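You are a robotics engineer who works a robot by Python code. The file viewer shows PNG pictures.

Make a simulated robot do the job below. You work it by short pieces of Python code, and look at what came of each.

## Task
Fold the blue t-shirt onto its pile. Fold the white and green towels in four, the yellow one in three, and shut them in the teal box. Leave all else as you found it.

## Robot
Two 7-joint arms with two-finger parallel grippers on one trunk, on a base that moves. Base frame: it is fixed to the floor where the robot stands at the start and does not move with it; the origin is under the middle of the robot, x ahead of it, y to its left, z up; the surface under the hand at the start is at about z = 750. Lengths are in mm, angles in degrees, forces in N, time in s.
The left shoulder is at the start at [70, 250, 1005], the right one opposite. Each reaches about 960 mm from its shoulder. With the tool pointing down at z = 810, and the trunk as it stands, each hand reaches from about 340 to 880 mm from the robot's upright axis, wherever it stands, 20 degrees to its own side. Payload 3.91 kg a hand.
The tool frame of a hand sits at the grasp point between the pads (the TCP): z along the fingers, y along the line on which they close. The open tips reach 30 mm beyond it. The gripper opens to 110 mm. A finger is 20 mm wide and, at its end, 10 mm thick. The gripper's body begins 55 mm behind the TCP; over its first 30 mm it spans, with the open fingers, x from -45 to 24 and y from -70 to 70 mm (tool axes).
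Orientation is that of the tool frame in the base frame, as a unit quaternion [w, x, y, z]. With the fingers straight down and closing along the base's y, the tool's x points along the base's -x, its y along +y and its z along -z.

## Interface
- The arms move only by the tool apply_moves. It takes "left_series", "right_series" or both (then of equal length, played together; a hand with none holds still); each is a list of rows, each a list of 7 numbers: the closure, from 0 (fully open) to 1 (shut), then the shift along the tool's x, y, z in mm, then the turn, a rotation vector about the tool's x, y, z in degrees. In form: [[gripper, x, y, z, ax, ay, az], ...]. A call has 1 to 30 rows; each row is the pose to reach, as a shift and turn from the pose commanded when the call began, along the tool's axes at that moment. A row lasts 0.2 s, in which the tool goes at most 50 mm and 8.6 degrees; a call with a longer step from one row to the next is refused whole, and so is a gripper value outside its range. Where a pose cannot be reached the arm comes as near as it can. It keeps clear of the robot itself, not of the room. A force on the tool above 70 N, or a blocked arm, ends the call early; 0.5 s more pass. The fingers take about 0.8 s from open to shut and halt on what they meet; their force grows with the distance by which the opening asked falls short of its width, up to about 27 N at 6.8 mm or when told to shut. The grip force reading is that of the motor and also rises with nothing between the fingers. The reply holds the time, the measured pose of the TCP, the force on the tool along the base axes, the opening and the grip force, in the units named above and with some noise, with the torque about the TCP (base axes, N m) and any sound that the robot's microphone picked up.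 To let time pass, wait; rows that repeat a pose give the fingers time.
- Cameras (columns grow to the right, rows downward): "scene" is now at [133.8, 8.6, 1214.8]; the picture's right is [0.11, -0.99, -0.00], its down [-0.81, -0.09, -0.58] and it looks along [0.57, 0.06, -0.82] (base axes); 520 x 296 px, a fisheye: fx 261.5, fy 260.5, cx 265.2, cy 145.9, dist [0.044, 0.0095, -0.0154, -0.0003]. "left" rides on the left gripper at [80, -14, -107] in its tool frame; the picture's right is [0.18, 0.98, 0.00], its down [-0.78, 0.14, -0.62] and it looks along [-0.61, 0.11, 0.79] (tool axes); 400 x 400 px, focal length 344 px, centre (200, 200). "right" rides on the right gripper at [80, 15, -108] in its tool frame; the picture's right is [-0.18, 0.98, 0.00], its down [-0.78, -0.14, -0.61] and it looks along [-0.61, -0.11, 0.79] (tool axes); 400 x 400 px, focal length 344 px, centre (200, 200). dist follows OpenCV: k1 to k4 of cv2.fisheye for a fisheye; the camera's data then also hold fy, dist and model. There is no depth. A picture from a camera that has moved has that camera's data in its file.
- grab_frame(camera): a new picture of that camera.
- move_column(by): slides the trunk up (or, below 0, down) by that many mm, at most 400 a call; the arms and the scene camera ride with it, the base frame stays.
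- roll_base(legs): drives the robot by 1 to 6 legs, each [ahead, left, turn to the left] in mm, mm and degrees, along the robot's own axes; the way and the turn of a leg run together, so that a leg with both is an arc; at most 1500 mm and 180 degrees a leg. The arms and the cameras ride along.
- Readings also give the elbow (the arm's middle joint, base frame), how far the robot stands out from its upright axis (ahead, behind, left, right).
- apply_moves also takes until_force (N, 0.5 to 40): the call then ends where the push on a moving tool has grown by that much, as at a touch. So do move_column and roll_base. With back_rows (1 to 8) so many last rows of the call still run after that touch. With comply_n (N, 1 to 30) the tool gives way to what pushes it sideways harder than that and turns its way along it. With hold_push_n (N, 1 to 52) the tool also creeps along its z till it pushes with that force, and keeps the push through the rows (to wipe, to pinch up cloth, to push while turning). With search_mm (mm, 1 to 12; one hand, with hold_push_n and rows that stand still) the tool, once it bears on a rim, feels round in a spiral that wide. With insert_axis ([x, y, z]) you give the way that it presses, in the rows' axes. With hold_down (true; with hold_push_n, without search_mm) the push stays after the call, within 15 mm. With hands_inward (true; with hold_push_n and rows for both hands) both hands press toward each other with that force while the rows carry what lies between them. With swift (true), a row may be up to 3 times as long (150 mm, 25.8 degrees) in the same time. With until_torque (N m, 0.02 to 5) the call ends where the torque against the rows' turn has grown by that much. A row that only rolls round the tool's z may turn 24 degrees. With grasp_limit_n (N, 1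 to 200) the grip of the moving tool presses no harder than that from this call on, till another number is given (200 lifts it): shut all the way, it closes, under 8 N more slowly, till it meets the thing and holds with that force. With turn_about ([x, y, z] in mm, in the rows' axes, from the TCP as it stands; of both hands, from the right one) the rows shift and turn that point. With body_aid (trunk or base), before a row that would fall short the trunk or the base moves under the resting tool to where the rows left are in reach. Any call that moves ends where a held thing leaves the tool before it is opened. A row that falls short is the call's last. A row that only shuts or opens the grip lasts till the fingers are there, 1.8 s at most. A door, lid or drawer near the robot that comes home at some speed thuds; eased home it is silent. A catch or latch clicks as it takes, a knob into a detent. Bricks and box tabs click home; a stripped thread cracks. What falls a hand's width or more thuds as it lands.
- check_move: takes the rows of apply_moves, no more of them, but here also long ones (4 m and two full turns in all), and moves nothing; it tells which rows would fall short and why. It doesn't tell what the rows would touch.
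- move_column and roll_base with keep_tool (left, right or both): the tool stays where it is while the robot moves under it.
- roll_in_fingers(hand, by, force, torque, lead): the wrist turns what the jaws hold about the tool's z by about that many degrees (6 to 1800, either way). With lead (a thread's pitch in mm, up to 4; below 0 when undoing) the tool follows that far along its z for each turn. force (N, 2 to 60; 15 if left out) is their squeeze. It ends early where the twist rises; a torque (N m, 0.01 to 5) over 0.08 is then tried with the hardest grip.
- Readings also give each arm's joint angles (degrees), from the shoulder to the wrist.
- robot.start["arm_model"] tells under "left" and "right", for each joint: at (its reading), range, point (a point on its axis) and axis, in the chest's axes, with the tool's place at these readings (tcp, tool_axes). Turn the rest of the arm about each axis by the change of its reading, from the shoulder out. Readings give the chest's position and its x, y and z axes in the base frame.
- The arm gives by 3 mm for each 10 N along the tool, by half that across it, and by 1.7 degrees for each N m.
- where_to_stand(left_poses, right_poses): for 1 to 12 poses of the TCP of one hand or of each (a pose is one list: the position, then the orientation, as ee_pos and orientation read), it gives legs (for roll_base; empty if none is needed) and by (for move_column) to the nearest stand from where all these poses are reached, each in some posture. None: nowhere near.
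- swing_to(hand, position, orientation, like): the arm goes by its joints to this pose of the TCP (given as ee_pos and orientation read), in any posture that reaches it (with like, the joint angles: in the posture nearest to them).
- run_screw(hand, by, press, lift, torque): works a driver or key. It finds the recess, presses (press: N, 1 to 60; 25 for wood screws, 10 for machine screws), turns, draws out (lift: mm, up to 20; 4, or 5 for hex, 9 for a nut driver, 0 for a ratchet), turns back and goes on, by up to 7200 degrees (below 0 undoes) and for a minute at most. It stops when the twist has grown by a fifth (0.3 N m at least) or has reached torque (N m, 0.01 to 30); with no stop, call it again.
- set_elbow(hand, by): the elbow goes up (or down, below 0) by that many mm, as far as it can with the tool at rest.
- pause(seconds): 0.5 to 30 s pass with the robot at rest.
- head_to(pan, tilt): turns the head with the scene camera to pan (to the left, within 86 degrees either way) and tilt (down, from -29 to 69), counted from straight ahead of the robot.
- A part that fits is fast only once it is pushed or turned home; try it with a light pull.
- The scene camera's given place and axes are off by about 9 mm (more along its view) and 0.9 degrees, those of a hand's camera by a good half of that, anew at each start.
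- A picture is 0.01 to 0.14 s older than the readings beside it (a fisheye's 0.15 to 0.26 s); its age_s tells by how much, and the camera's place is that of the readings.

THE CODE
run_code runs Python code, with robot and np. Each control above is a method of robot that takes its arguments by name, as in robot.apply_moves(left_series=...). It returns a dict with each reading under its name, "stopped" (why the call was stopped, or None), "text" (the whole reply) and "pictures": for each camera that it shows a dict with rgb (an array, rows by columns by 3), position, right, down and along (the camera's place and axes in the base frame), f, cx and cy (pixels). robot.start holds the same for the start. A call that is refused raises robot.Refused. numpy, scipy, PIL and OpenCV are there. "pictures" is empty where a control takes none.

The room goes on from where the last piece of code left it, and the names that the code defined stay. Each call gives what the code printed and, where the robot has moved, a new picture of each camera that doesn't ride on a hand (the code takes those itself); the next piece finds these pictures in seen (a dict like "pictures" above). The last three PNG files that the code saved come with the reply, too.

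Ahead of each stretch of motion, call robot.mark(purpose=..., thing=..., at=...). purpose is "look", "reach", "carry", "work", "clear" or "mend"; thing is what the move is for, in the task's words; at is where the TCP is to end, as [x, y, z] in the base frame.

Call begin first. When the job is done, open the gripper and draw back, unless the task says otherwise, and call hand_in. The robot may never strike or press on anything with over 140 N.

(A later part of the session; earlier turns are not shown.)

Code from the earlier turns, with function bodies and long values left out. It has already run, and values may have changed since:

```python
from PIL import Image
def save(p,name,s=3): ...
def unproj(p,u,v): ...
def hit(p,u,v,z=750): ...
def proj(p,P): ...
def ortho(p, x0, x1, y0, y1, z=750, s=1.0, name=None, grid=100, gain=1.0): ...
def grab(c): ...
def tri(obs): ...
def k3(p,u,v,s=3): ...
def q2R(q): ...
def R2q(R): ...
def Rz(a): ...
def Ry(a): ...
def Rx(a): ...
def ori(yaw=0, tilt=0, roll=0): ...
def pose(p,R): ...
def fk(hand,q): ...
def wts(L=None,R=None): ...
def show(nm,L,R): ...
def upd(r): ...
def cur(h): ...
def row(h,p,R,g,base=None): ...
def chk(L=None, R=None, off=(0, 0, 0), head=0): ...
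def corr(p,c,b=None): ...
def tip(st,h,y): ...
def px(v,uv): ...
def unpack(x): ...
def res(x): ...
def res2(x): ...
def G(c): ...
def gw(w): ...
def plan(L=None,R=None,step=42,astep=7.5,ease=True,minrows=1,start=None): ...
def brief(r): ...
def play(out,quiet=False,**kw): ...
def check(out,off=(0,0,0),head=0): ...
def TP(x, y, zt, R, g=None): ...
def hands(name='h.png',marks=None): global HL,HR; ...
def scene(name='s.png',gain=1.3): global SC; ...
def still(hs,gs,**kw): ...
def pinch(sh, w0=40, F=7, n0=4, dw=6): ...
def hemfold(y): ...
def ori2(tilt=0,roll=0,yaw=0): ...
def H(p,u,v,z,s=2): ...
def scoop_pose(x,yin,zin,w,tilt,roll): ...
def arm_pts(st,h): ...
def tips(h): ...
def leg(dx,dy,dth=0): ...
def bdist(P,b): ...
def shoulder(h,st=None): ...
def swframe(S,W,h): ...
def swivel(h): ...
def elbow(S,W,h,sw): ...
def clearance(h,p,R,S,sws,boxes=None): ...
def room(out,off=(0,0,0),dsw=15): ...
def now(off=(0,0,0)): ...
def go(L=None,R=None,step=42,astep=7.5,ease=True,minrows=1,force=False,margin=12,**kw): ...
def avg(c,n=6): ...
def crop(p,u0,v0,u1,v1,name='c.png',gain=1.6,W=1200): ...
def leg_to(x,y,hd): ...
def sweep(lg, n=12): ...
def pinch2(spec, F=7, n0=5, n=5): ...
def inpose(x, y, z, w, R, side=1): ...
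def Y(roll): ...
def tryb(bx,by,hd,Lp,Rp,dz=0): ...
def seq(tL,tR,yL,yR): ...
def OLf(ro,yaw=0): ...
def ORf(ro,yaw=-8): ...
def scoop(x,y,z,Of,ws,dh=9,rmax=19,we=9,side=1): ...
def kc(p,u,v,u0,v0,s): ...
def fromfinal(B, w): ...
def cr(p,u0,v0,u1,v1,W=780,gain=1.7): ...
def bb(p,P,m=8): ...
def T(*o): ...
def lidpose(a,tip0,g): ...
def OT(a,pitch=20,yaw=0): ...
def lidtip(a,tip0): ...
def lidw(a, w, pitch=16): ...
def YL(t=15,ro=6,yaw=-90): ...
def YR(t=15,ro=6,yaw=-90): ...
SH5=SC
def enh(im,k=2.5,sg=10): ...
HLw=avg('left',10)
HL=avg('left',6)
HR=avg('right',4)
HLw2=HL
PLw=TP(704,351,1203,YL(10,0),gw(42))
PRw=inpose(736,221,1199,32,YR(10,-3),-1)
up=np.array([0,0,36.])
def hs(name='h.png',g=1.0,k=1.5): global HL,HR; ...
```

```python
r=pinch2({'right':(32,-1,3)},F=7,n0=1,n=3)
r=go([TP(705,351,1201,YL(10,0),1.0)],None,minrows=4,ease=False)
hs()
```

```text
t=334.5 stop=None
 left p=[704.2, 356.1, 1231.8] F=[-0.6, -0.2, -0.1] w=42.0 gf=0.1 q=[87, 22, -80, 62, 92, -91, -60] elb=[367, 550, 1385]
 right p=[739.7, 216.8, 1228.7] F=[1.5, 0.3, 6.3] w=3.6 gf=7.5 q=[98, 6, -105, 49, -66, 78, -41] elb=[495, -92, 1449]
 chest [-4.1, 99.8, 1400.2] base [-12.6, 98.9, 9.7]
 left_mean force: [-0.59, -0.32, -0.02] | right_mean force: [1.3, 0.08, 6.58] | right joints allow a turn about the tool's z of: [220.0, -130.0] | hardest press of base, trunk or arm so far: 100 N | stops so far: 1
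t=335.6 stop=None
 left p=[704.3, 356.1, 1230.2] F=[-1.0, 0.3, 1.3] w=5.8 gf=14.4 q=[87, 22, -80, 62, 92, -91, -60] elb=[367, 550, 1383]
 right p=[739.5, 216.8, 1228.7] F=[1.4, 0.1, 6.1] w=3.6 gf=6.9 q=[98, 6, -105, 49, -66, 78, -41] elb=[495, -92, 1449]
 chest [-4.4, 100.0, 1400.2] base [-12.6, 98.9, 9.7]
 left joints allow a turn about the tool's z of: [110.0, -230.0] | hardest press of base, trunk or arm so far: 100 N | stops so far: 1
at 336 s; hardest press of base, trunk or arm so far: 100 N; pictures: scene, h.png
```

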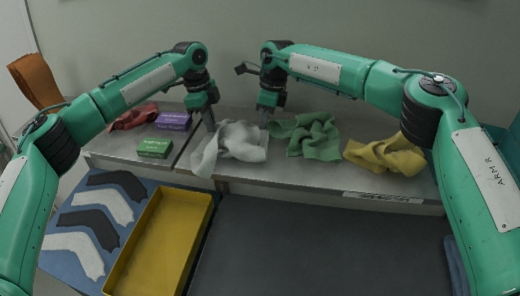

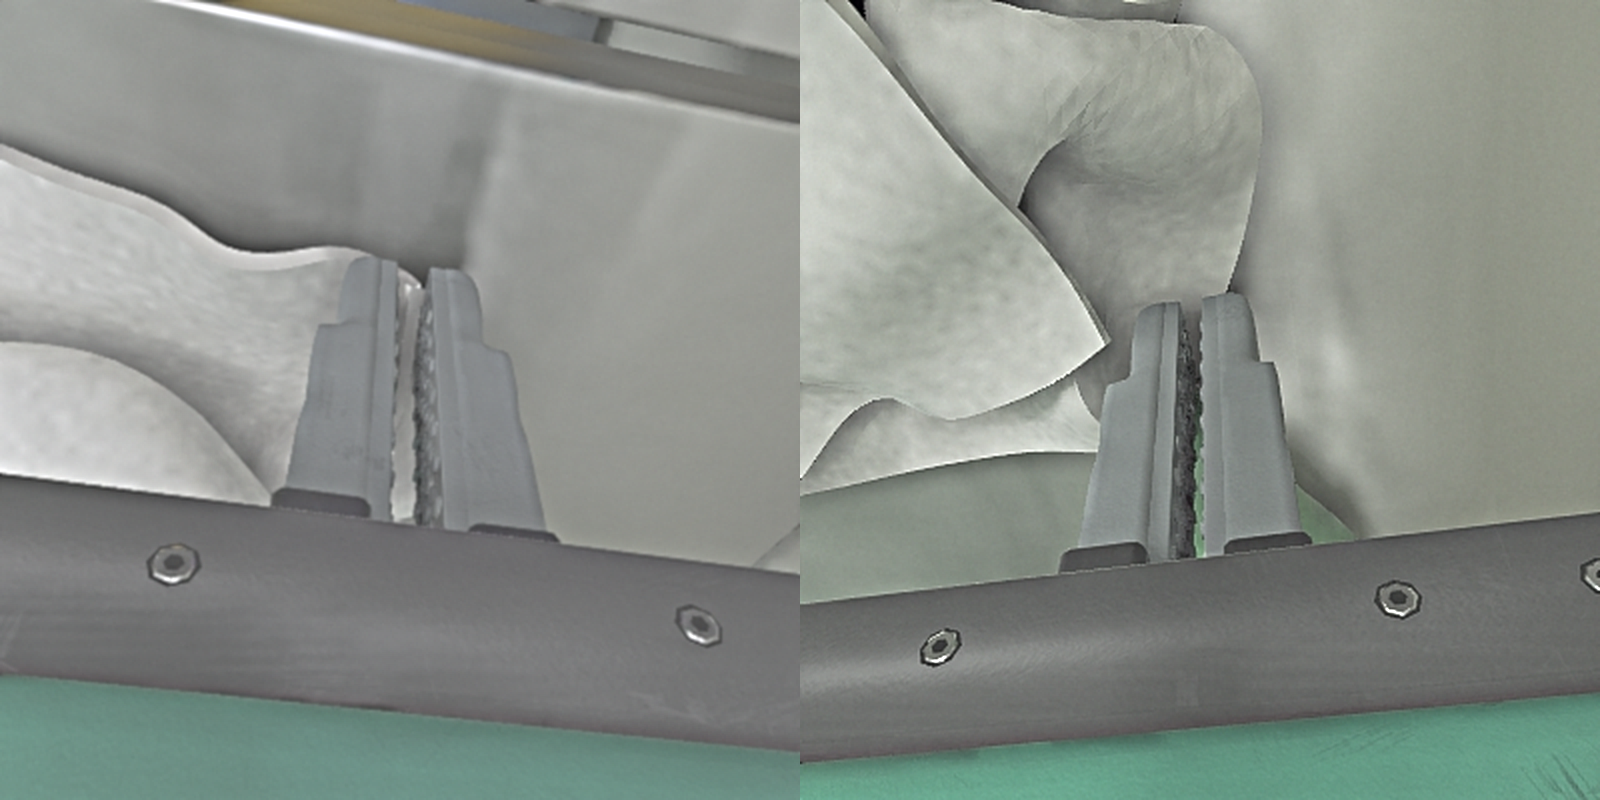

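```python
robot.mark(purpose='carry',thing='white towel',at=[730,220,1262])
r=go(None,[TP(730,224,1232,YR(10,0),1.0)],step=16,grasp_limit_n=200)
hs(); SC=avg('scene',4); crop(SC,180,80,350,185,name='s.png',gain=1.2)
```

```text
t=336.8 stop=None
 left p=[704.3, 356.2, 1230.2] F=[-0.6, -0.4, 1.5] w=5.0 gf=26.6 q=[87, 22, -80, 62, 92, -91, -60] elb=[367, 550, 1383]
 right p=[728.9, 219.3, 1257.5] F=[-0.2, 0.1, 0.1] w=3.4 gf=6.3 q=[101, 8, -105, 55, -67, 77, -36] elb=[493, -106, 1472]
 chest [-4.1, 99.9, 1400.1] base [-12.6, 98.9, 9.7]
 right joints allow a turn about the tool's z of: [220.0, -130.0] | hardest press of base, trunk or arm so far: 100 N | stops so far: 1
at 337 s; hardest press of base, trunk or arm so far: 100 N; pictures: scene, h.png, s.png
```

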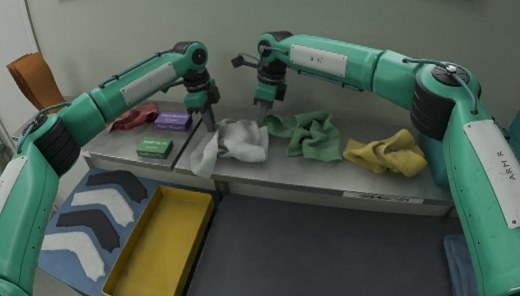

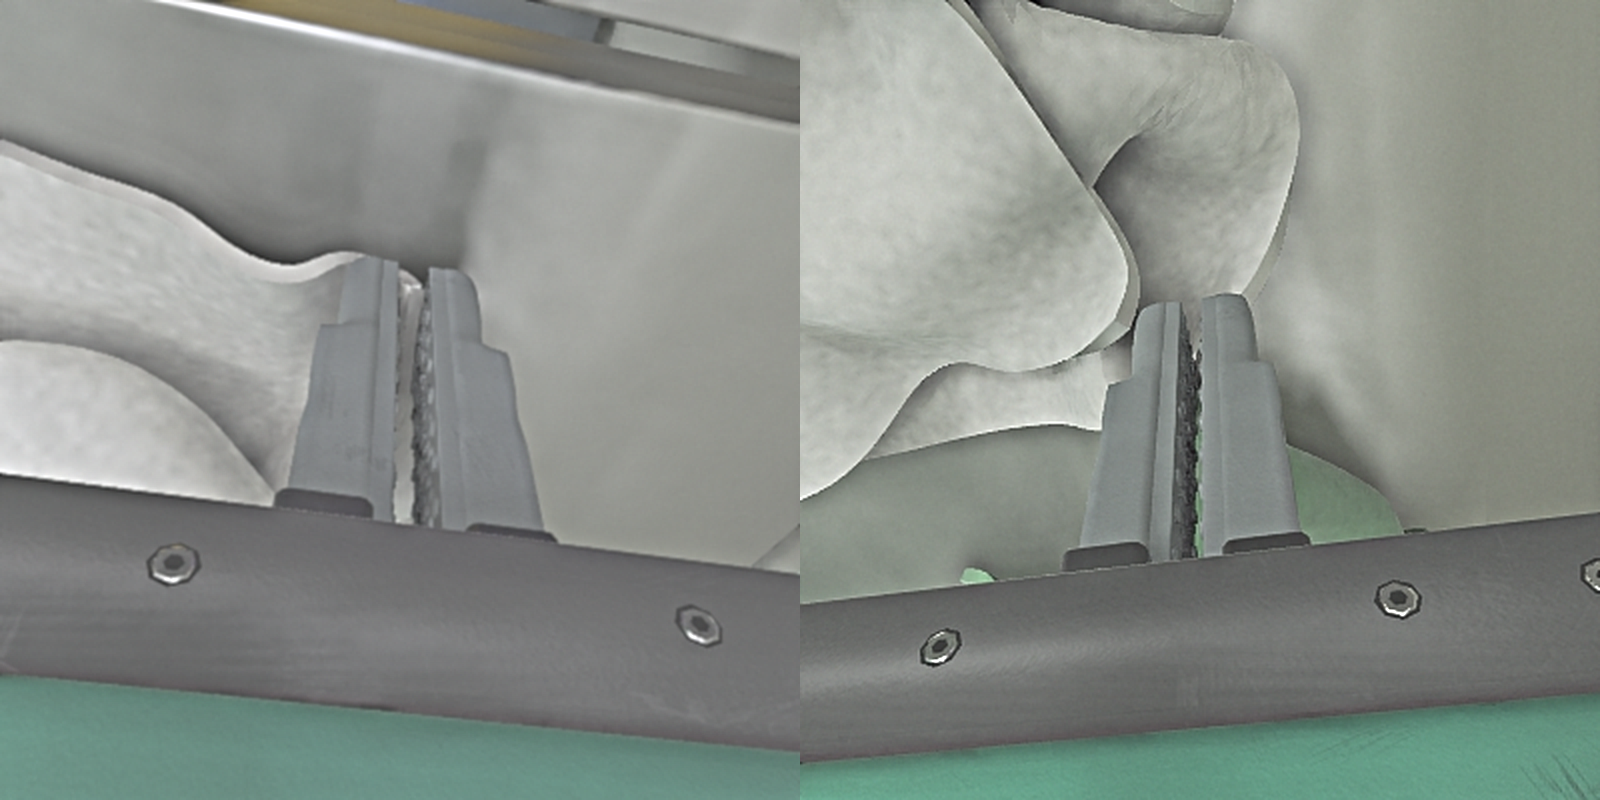

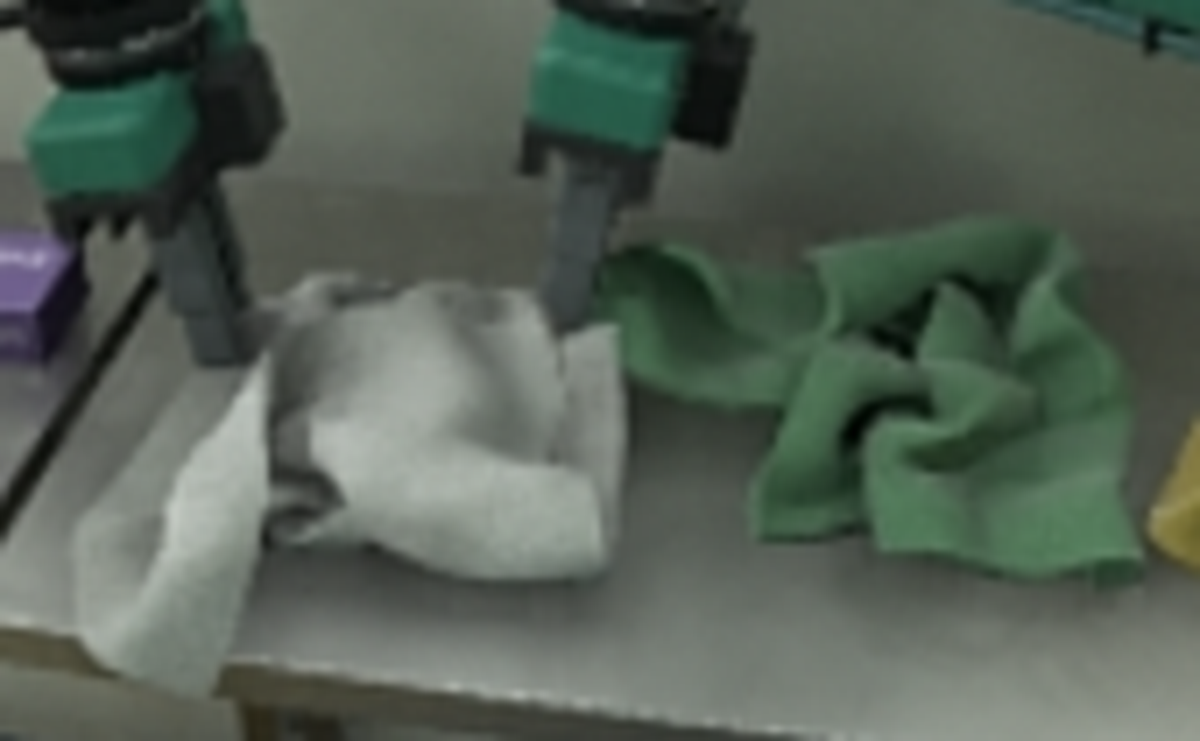

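```python
r=go([TP(690,362,1245,YL(10,3),1.0)],[TP(700,238,1262,YR(12,3),1.0)],step=18)
hs(); SC=avg('scene',4); crop(SC,180,70,350,185,name='s.png',gain=1.2)
```

```text
t=338.0 stop=None
 left p=[689.2, 367.4, 1272.6] F=[0.0, -0.2, -0.3] w=4.8 gf=27.2 q=[91, 26, -80, 68, 93, -92, -57] elb=[353, 574, 1404]
 right p=[699.3, 232.2, 1290.3] F=[0.0, 0.1, 0.0] w=3.4 gf=6.1 q=[105, 10, -104, 64, -68, 75, -29] elb=[488, -123, 1497]
 chest [-3.7, 100.1, 1397.1] base [-12.6, 98.9, 9.7]
 left joints allow a turn about the tool's z of: [110.0, -230.0] | right joints allow a turn about the tool's z of: [220.0, -140.0] | hardest press of base, trunk or arm so far: 100 N | stops so far: 1
at 338 s; hardest press of base, trunk or arm so far: 100 N; pictures: scene, h.png, s.png
```

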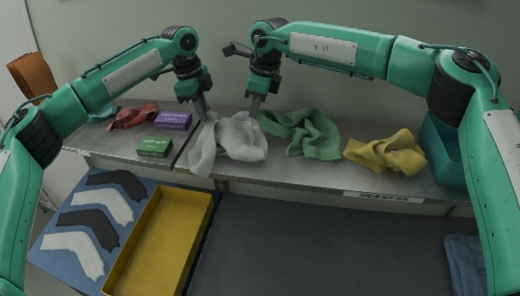

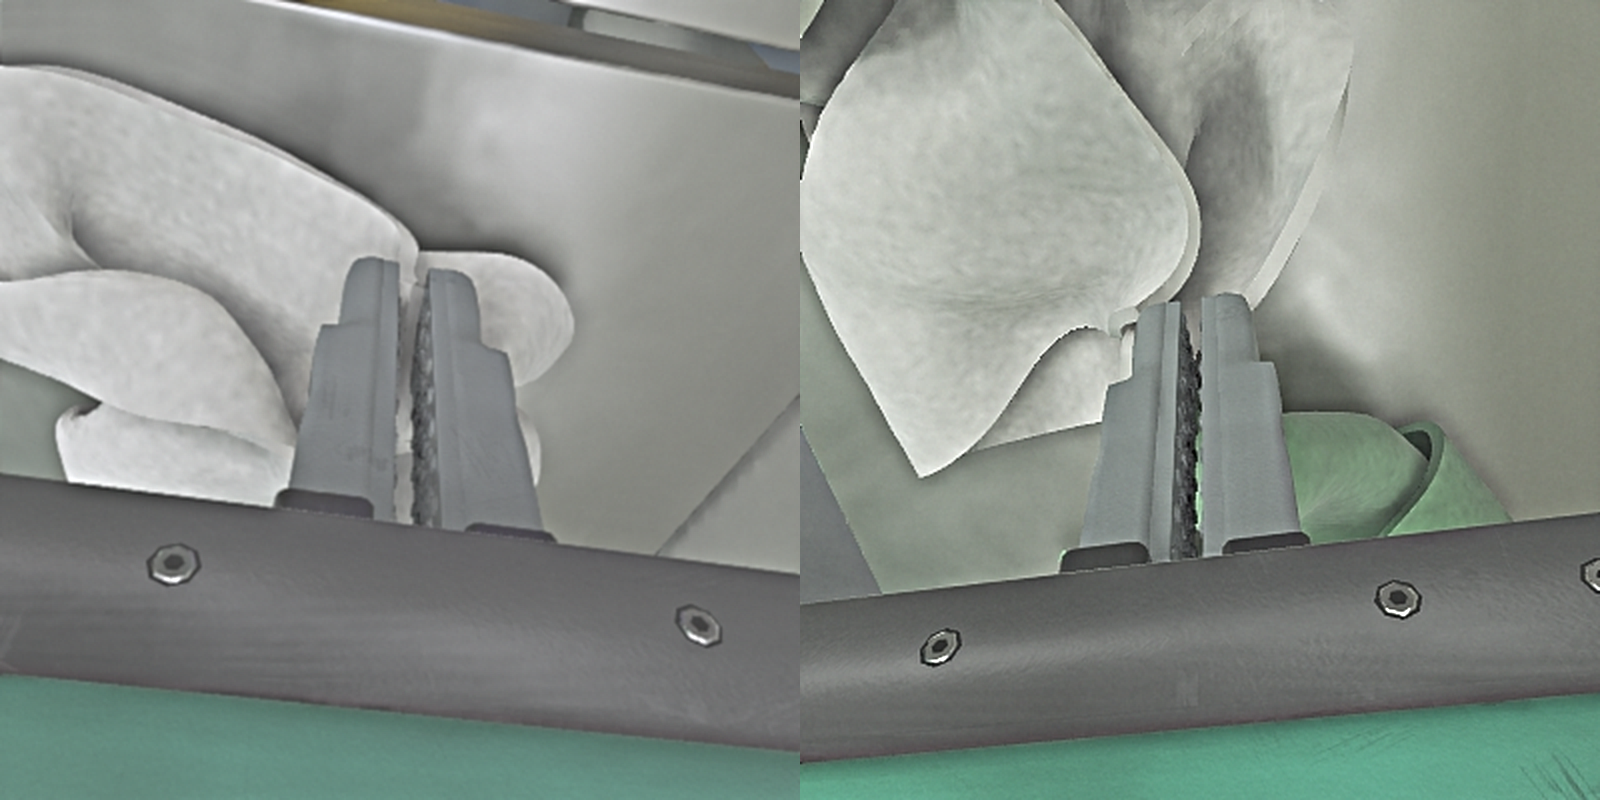

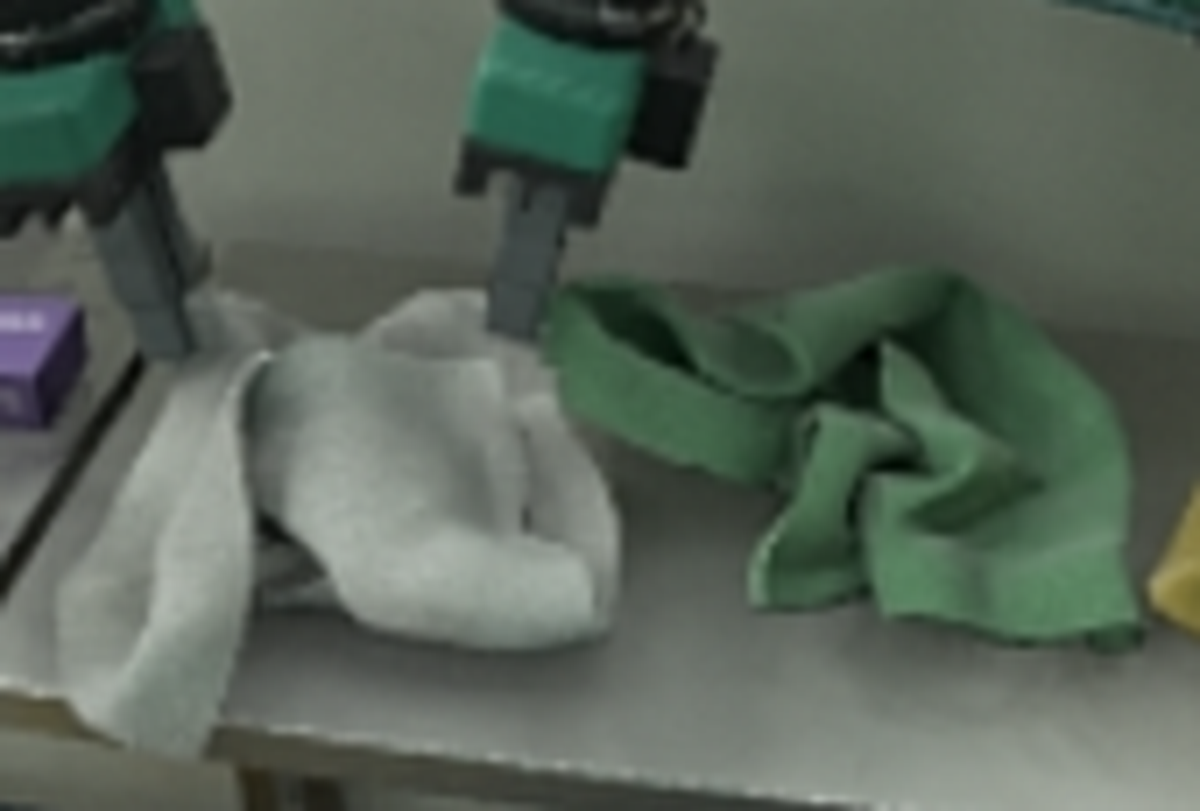

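```python
robot.mark(purpose='mend',thing='green towel',at=[716,205,1245])
r=go(None,[TP(716,208,1216,YR(10,2),1.0)],step=25,quiet=True)
still(['right'],[gw(30)])
r=go(None,[TP(712,200,1262,YR(10,2),gw(34)),TP(640,150,1320,YR(20,2),gw(50))],step=32)
hs(); SC=avg('scene',4); crop(SC,180,70,350,185,name='s.png',gain=1.2)
```

```text
t=342.3 stop=None
 left p=[689.1, 366.7, 1272.9] F=[-0.8, -0.3, 0.1] w=4.8 gf=27.4 q=[90, 26, -80, 68, 93, -91, -57] elb=[353, 574, 1405]
 right p=[637.5, 140.5, 1346.9] F=[-0.1, 0.3, 0.4] w=48.2 gf=0.0 q=[110, 30, -101, 89, -67, 71, -24] elb=[462, -259, 1522]
 chest [-4.0, 99.4, 1399.4] base [-12.6, 98.9, 9.7]
 right joints allow a turn about the tool's z of: [220.0, -150.0] | hardest press of base, trunk or arm so far: 100 N | stops so far: 1
at 342 s; hardest press of base, trunk or arm so far: 100 N; pictures: scene, h.png, s.png
```

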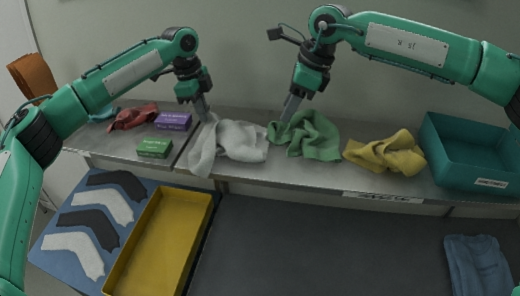

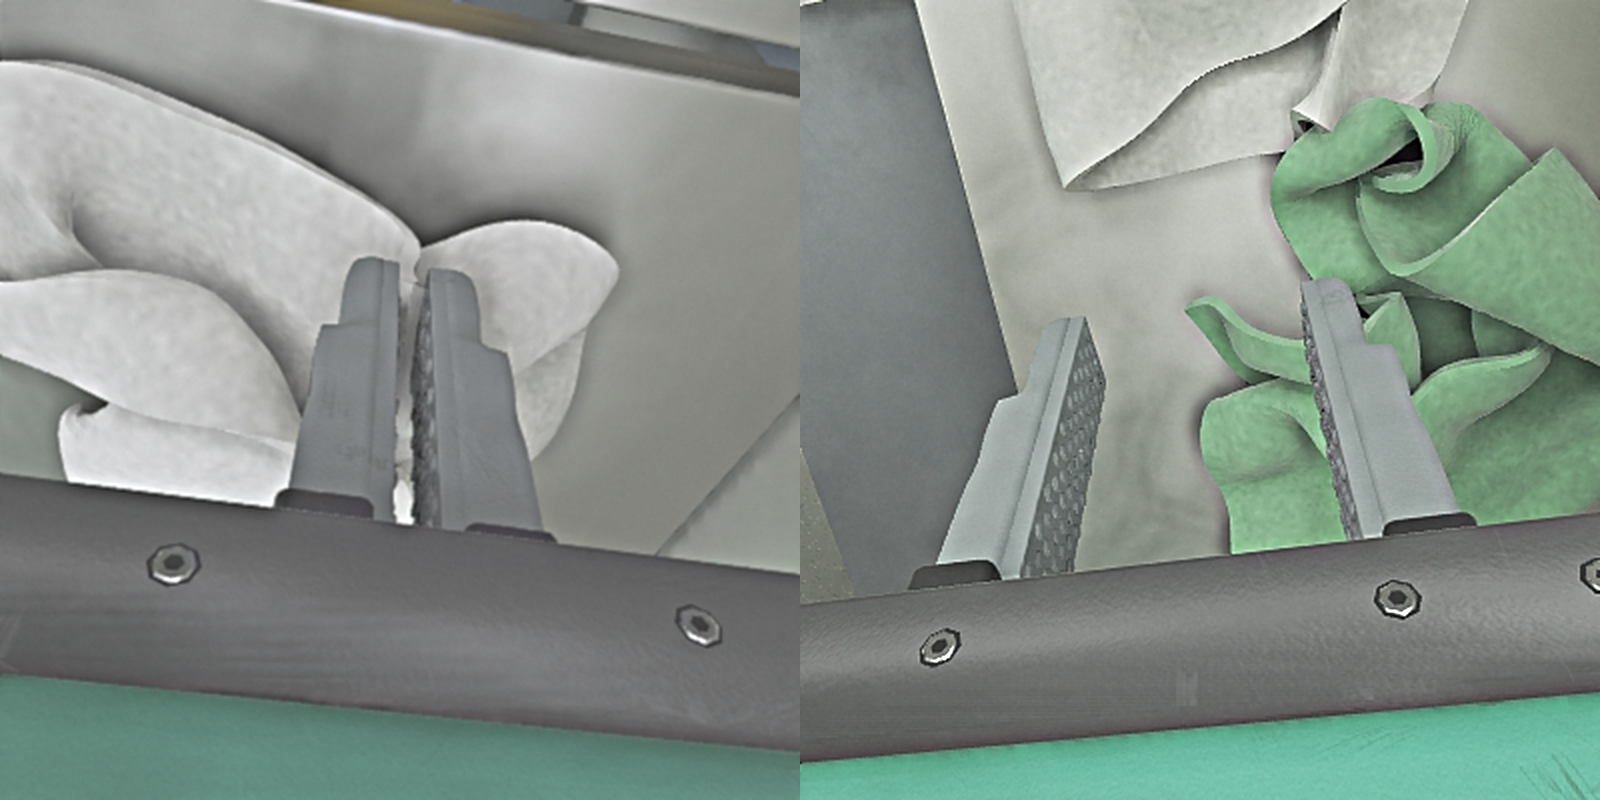

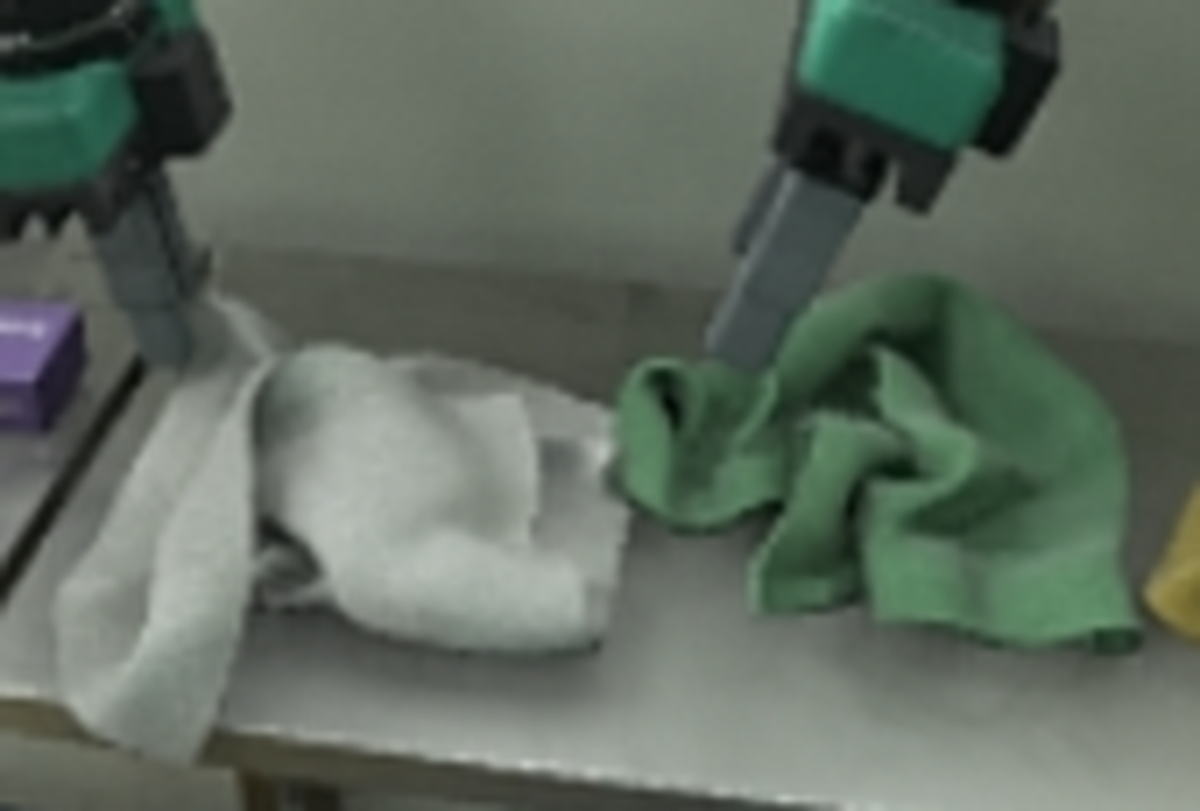

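```python
robot.mark(purpose='carry',thing='white towel',at=[560,310,1530])
L=[TP(660,350,1380,YL(10,5),1.0),TP(570,310,1510,YL(10,8),1.0)]
R=[TP(590,90,1335,YR(28,5),gw(50)),TP(500,30,1330,YR(40,8),gw(50))]
r=go(L,R,step=38)
hs(); SC=avg('scene',4); save({'rgb':np.clip(SC['rgb']*1.15,0,255)},'s.png')
```

```text
t=345.2 stop=None
 left p=[563.7, 315.2, 1538.6] F=[-0.3, -0.3, -0.3] w=4.8 gf=27.4 q=[115, 29, -78, 82, 110, -103, -39] elb=[304, 587, 1557]
 right p=[496.5, 10.3, 1351.7] F=[0.0, 0.3, 0.2] w=48.2 gf=0.0 q=[112, 65, -98, 128, -71, 53, -16] elb=[332, -456, 1467]
 chest [-5.3, 98.1, 1400.3] base [-12.6, 98.9, 9.7]
 left joints allow a turn about the tool's z of: [130.0, -220.0] | right joints allow a turn about the tool's z of: [210.0, -150.0] | hardest press of base, trunk or arm so far: 100 N | stops so far: 1
at 351 s; hardest press of base, trunk or arm so far: 100 N; pictures: scene, h.png, s.png
```

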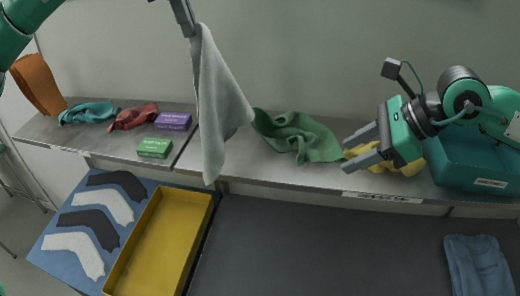

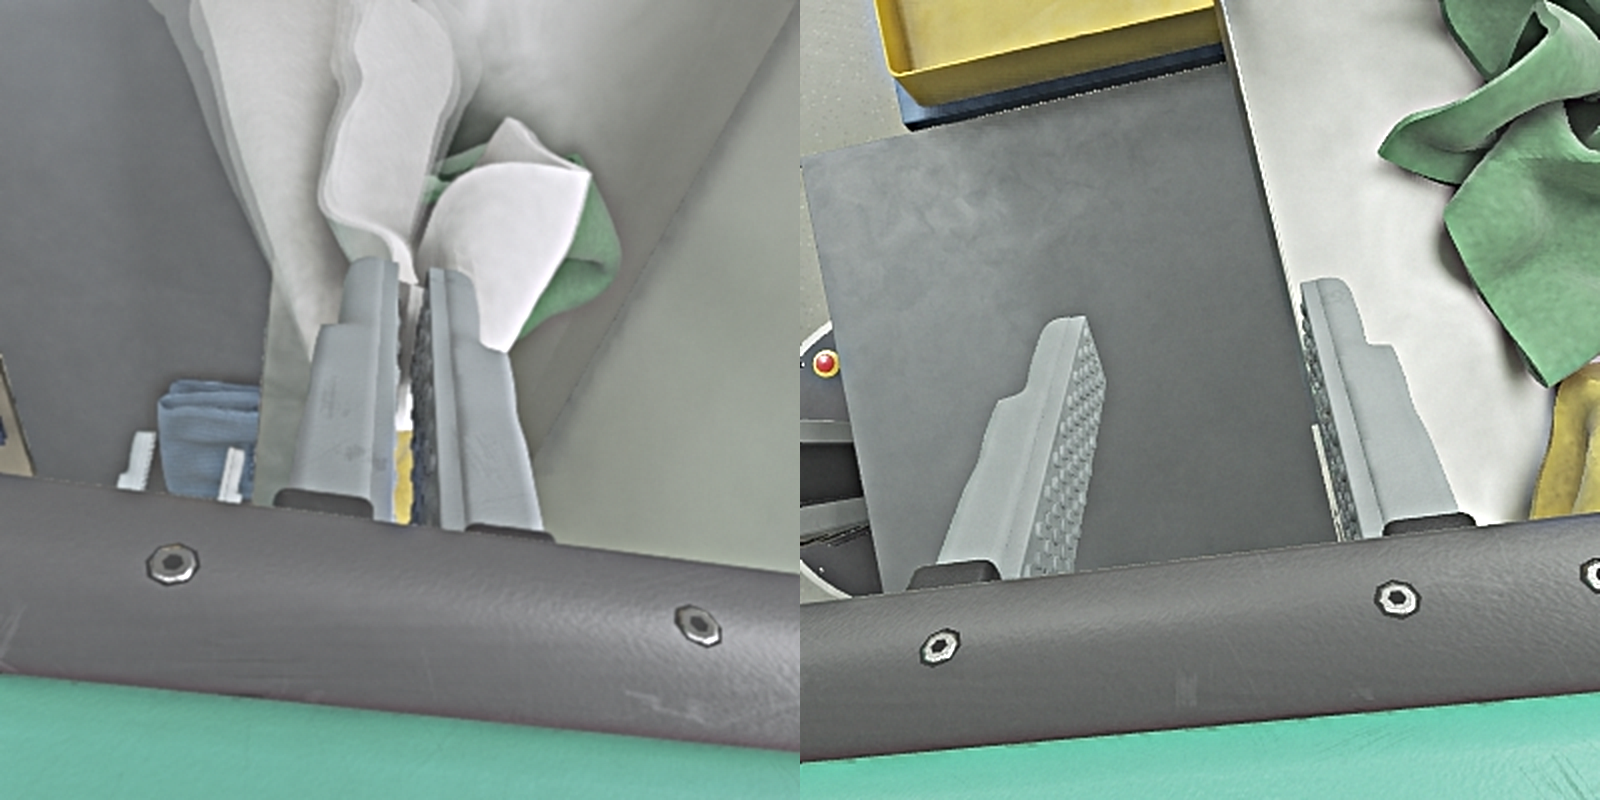

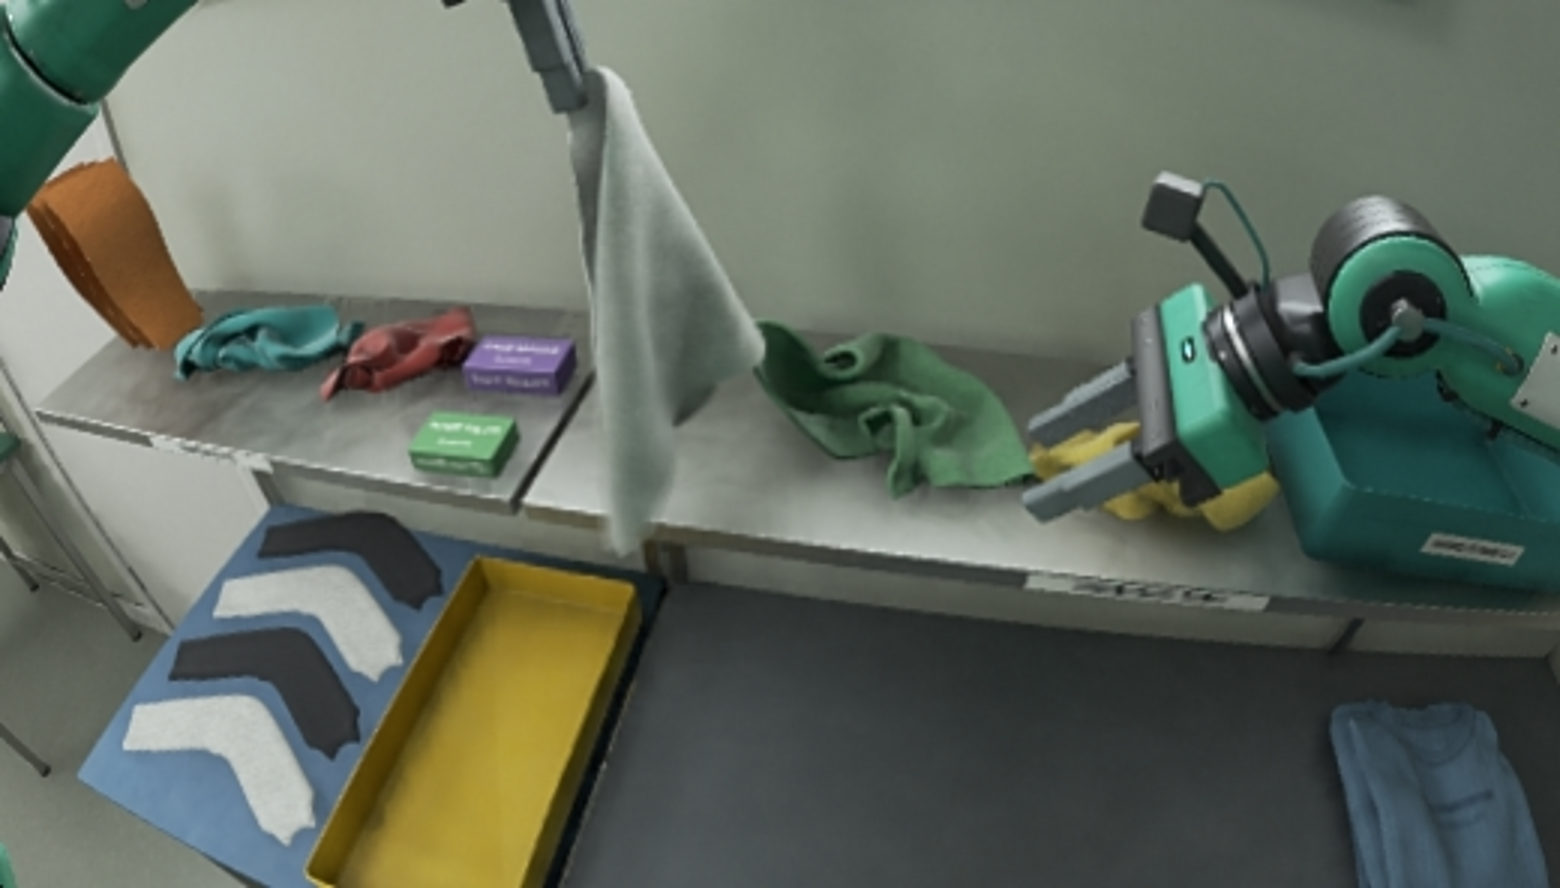

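```python
SC=avg('scene',8); HL=avg('left',6)
a=enh(cr(SC,195,70,315,180,800,1.1),1.6,20); b=enh(cr(HL,190,30,330,170,733,1.0),1.8)
Image.fromarray(np.hstack([a[:733],b[:733]])).save('a.png')
```

```text
at 351 s; hardest press of base, trunk or arm so far: 100 N; pictures: a.png
```

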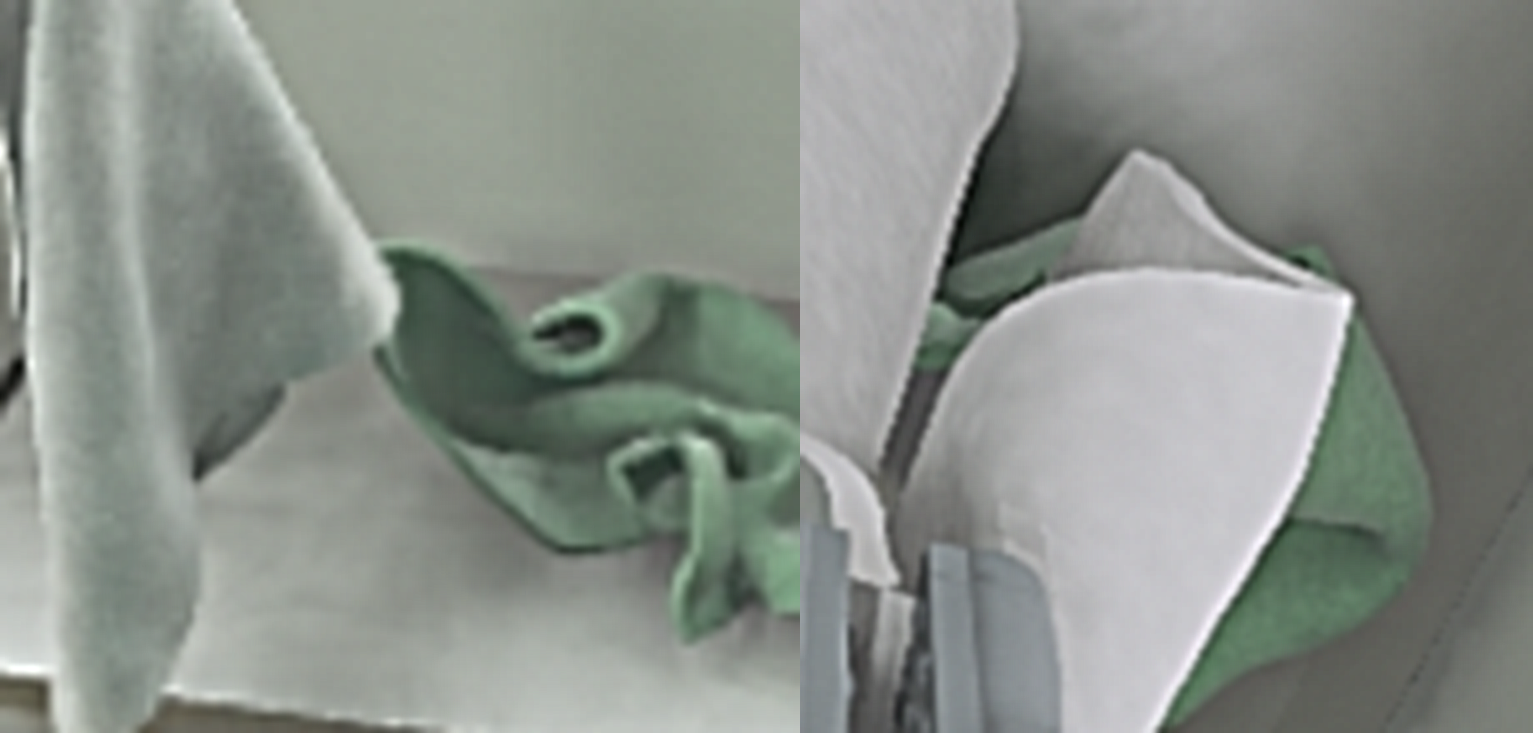

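```python
print(T((SC,255,108),(HL,287.4,78.7)), T((SC,254,116),(HL,190+553/5.236,30+297/5.236)))
for u,v in((275,144),(280,148),(272,138),(285,132)): print(u,v,hit(SC,u,v,1200).round(),hit(SC,u,v,1215).round())
ortho(SC,540,860,-40,330,z=1200,s=3,name='o.png',gain=1.2,grid=50)
```

```text
(array([ 704.5,  232.5, 1285.4]), [0.1, 0.1]) (array([ 715.4,  227.7, 1267.3]), [14.4, 14.4])
275 144 [ 673.  173. 1200.] [ 655.  171. 1215.]
280 148 [ 659.  158. 1200.] [ 641.  157. 1215.]
272 138 [ 696.  185. 1200.] [ 677.  182. 1215.]
285 132 [ 730.  153. 1200.] [ 709.  152. 1215.]
at 351 s; hardest press of base, trunk or arm so far: 100 N; pictures: o.png
```

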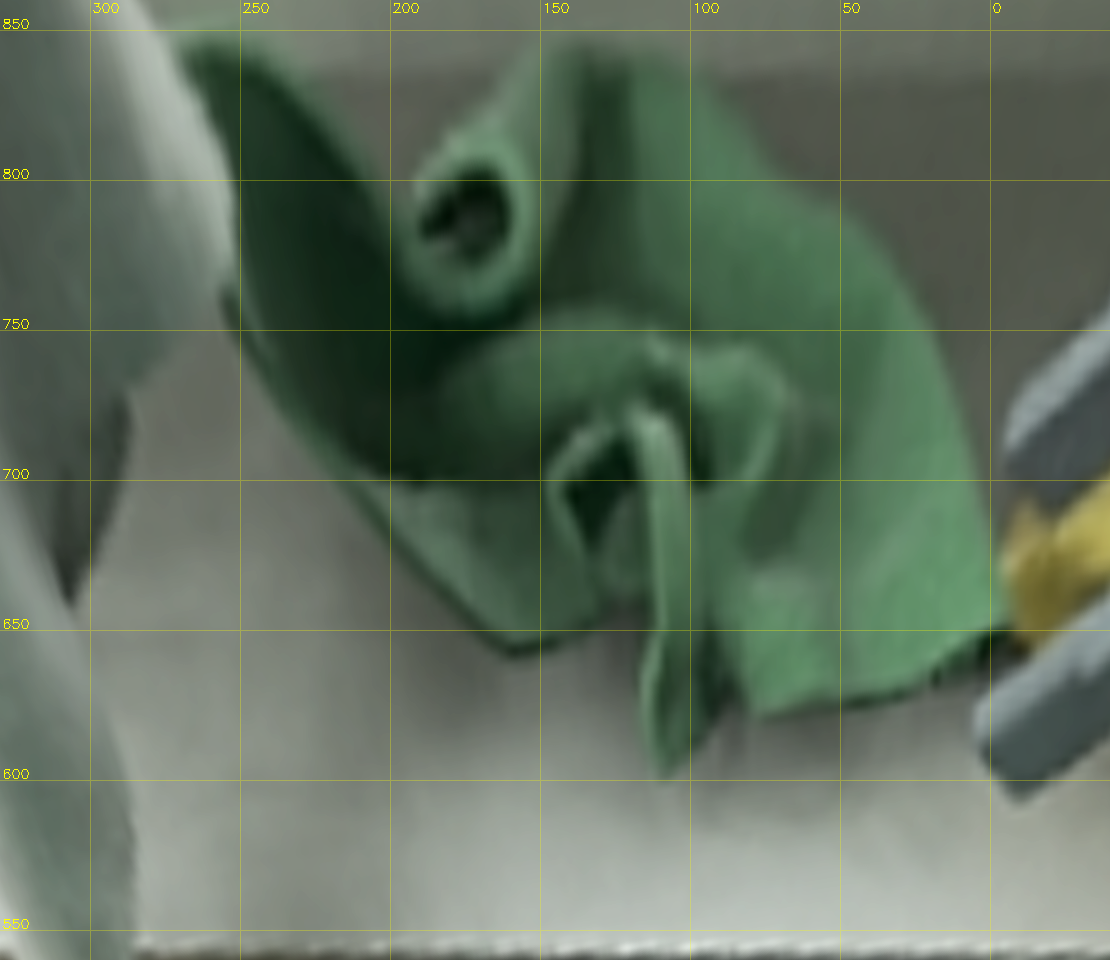

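```python
robot.mark(purpose='mend',thing='green towel',at=[670,153,1226])
Rp=YR(20,3)
r=go(None,[TP(630,130,1310,YR(26,5),gw(15)),TP(672,163,1255,Rp,gw(4)),TP(672,165,1208,Rp,gw(4))],step=36,quiet=True)
r=still(['right'],[gw(4)]*4,hold_push_n=10,hold_down=True); brief(r)
hs(); a0=HR
robot.mark(purpose='mend',thing='white towel',at=[535,335,1590])
r=go([TP(570-32,310+20,1510+55,YL(10,8),1.0)],None,step=12,until_force=6,ease=False)
hs(); SC=avg('scene',4); save({'rgb':np.clip(SC['rgb']*1.15,0,255)},'s.png')
```

```text
t=355.3 stop=None
 left p=[562.9, 315.5, 1538.1] F=[0.4, -0.9, -0.9] w=4.8 gf=26.9 q=[115, 30, -78, 82, 110, -103, -39] elb=[304, 587, 1557]
 right p=[669.9, 159.5, 1227.6] F=[-0.6, -1.3, 8.0] w=3.6 gf=0.1 q=[100, 26, -105, 84, -74, 61, -26] elb=[484, -232, 1462]
 chest [-5.6, 98.7, 1400.1] base [-12.6, 98.9, 9.7]
 left_mean force: [0.11, -1.05, -0.97] | right_mean force: [-0.23, -0.21, 3.84] | right_still pressing with: 10 | right joints allow a turn about the tool's z of: [220.0, -140.0] | hardest press of base, trunk or arm so far: 100 N | stops so far: 1
t=359.6 stop=stopped in row 6 (left hand): the force on the tool changed by as much as was asked; the commanded pose now lies on the row's line, as far along as the tool got
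 left p=[542.2, 330.2, 1577.5] F=[0.1, -1.3, -2.2] w=4.8 gf=27.0 q=[121, 31, -80, 81, 115, -105, -40] elb=[282, 593, 1584]
 right p=[669.6, 161.4, 1227.4] F=[-0.4, 1.3, 9.5] w=3.6 gf=0.0 q=[100, 26, -105, 84, -73, 61, -26] elb=[484, -231, 1462]
 chest [-5.4, 99.5, 1400.0] base [-12.6, 98.9, 9.7]
 right_still pressing with: 10 | left joints allow a turn about the tool's z of: [130.0, -240.0] | hardest press of base, trunk or arm so far: 100 N | stops so far: 1 | stopped in row 6 (left hand): the force on the tool changed by as much as was asked; the commanded pose now lies on the row's line, as far along as the tool got
at 363 s; hardest press of base, trunk or arm so far: 100 N; pictures: scene, h.png, s.png
```

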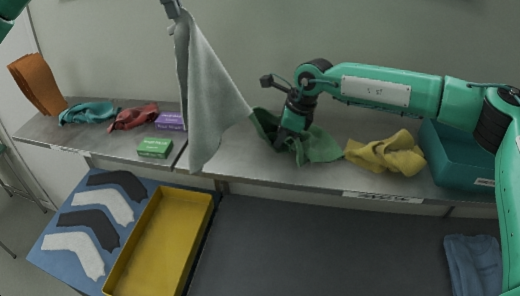

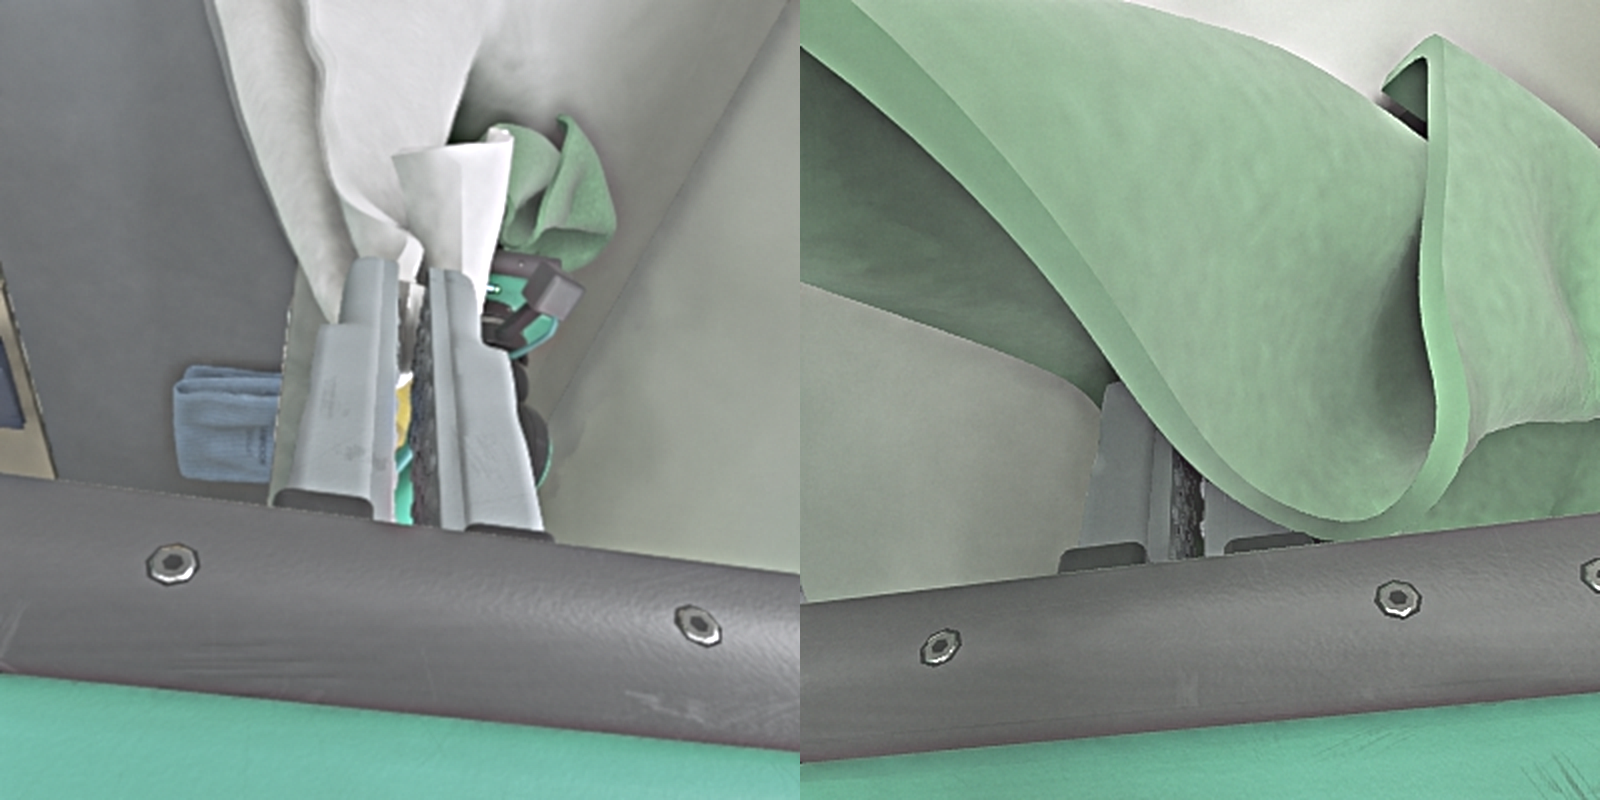

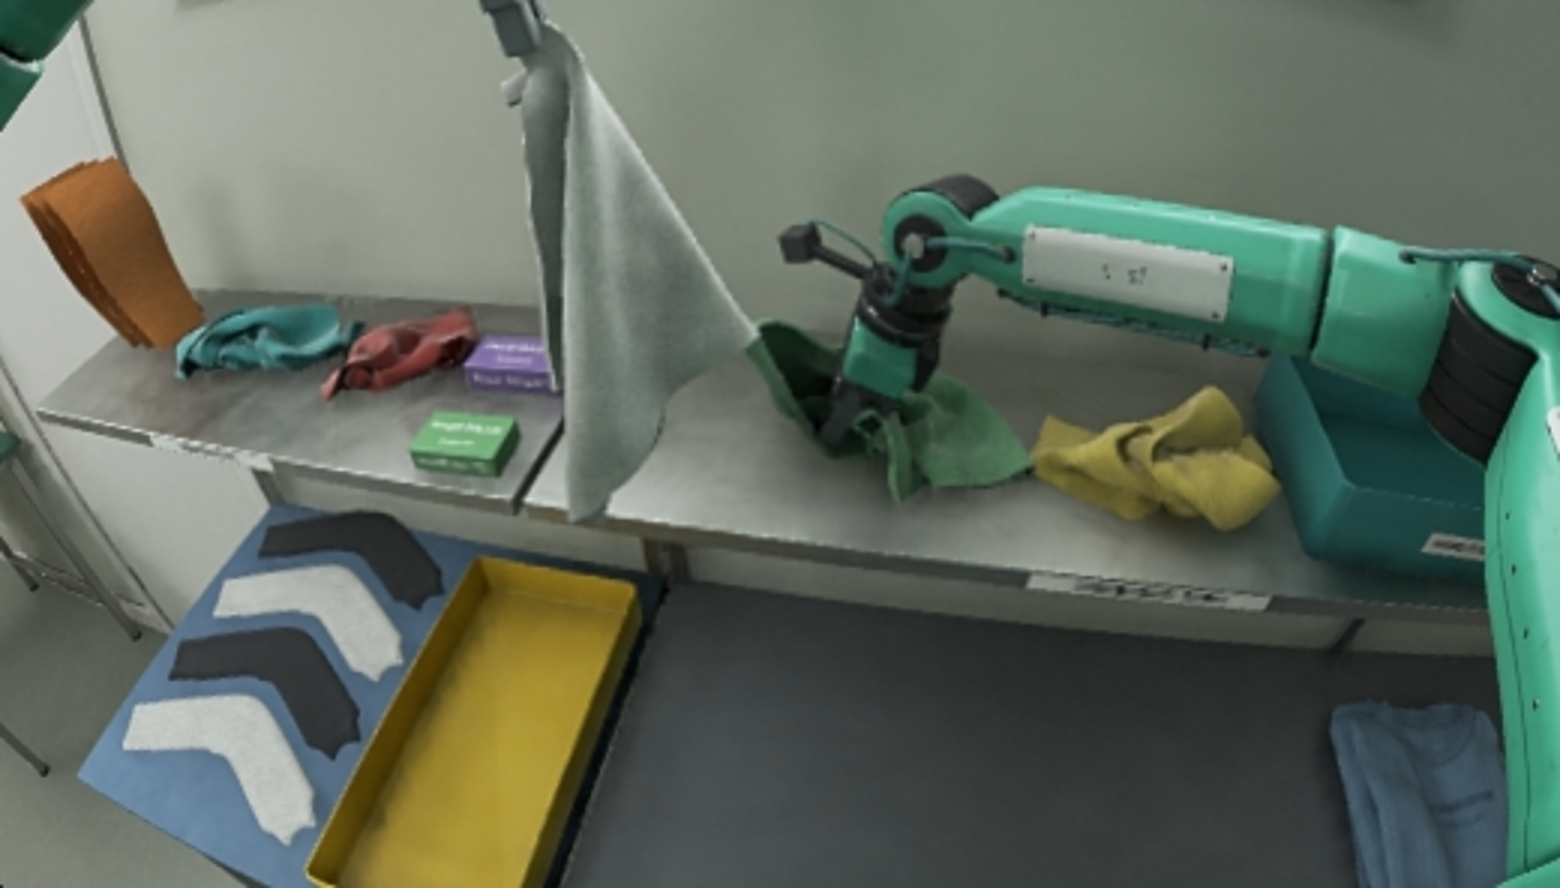

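```python
r=still(['right'],[gw(4)]*3,hold_push_n=24,hold_down=True)
t=tips('left'); d=np.array([-0.48,0.29,0.83])
r=go([TP(*(t+d*45),YL(10,8),1.0)],None,step=8,until_force=13,ease=False)
hs(); SC=avg('scene',4); save({'rgb':np.clip(SC['rgb']*1.15,0,255)},'s.png')
```

```text
t=366.8 stop=stopped in row 6 (left hand): the force on the tool changed by as much as was asked; the commanded pose now lies on the row's line, as far along as the tool got
 left p=[527.4, 337.3, 1600.1] F=[2.5, -4.2, -9.3] w=4.8 gf=26.8 q=[125, 32, -83, 80, 118, -106, -41] elb=[267, 594, 1604]
 right p=[669.9, 164.9, 1227.1] F=[-2.5, 2.6, 24.8] w=3.8 gf=0.1 q=[100, 26, -104, 83, -73, 61, -26] elb=[486, -228, 1460]
 chest [-6.6, 99.1, 1400.3] base [-12.6, 98.9, 9.7]
 right_still pressing with: 24 | left joints allow a turn about the tool's z of: [130.0, -240.0] | hardest press of base, trunk or arm so far: 100 N | stops so far: 1 | stopped in row 6 (left hand): the force on the tool changed by as much as was asked; the commanded pose now lies on the row's line, as far along as the tool got
at 369 s; hardest press of base, trunk or arm so far: 100 N; pictures: scene, h.png, s.png
```

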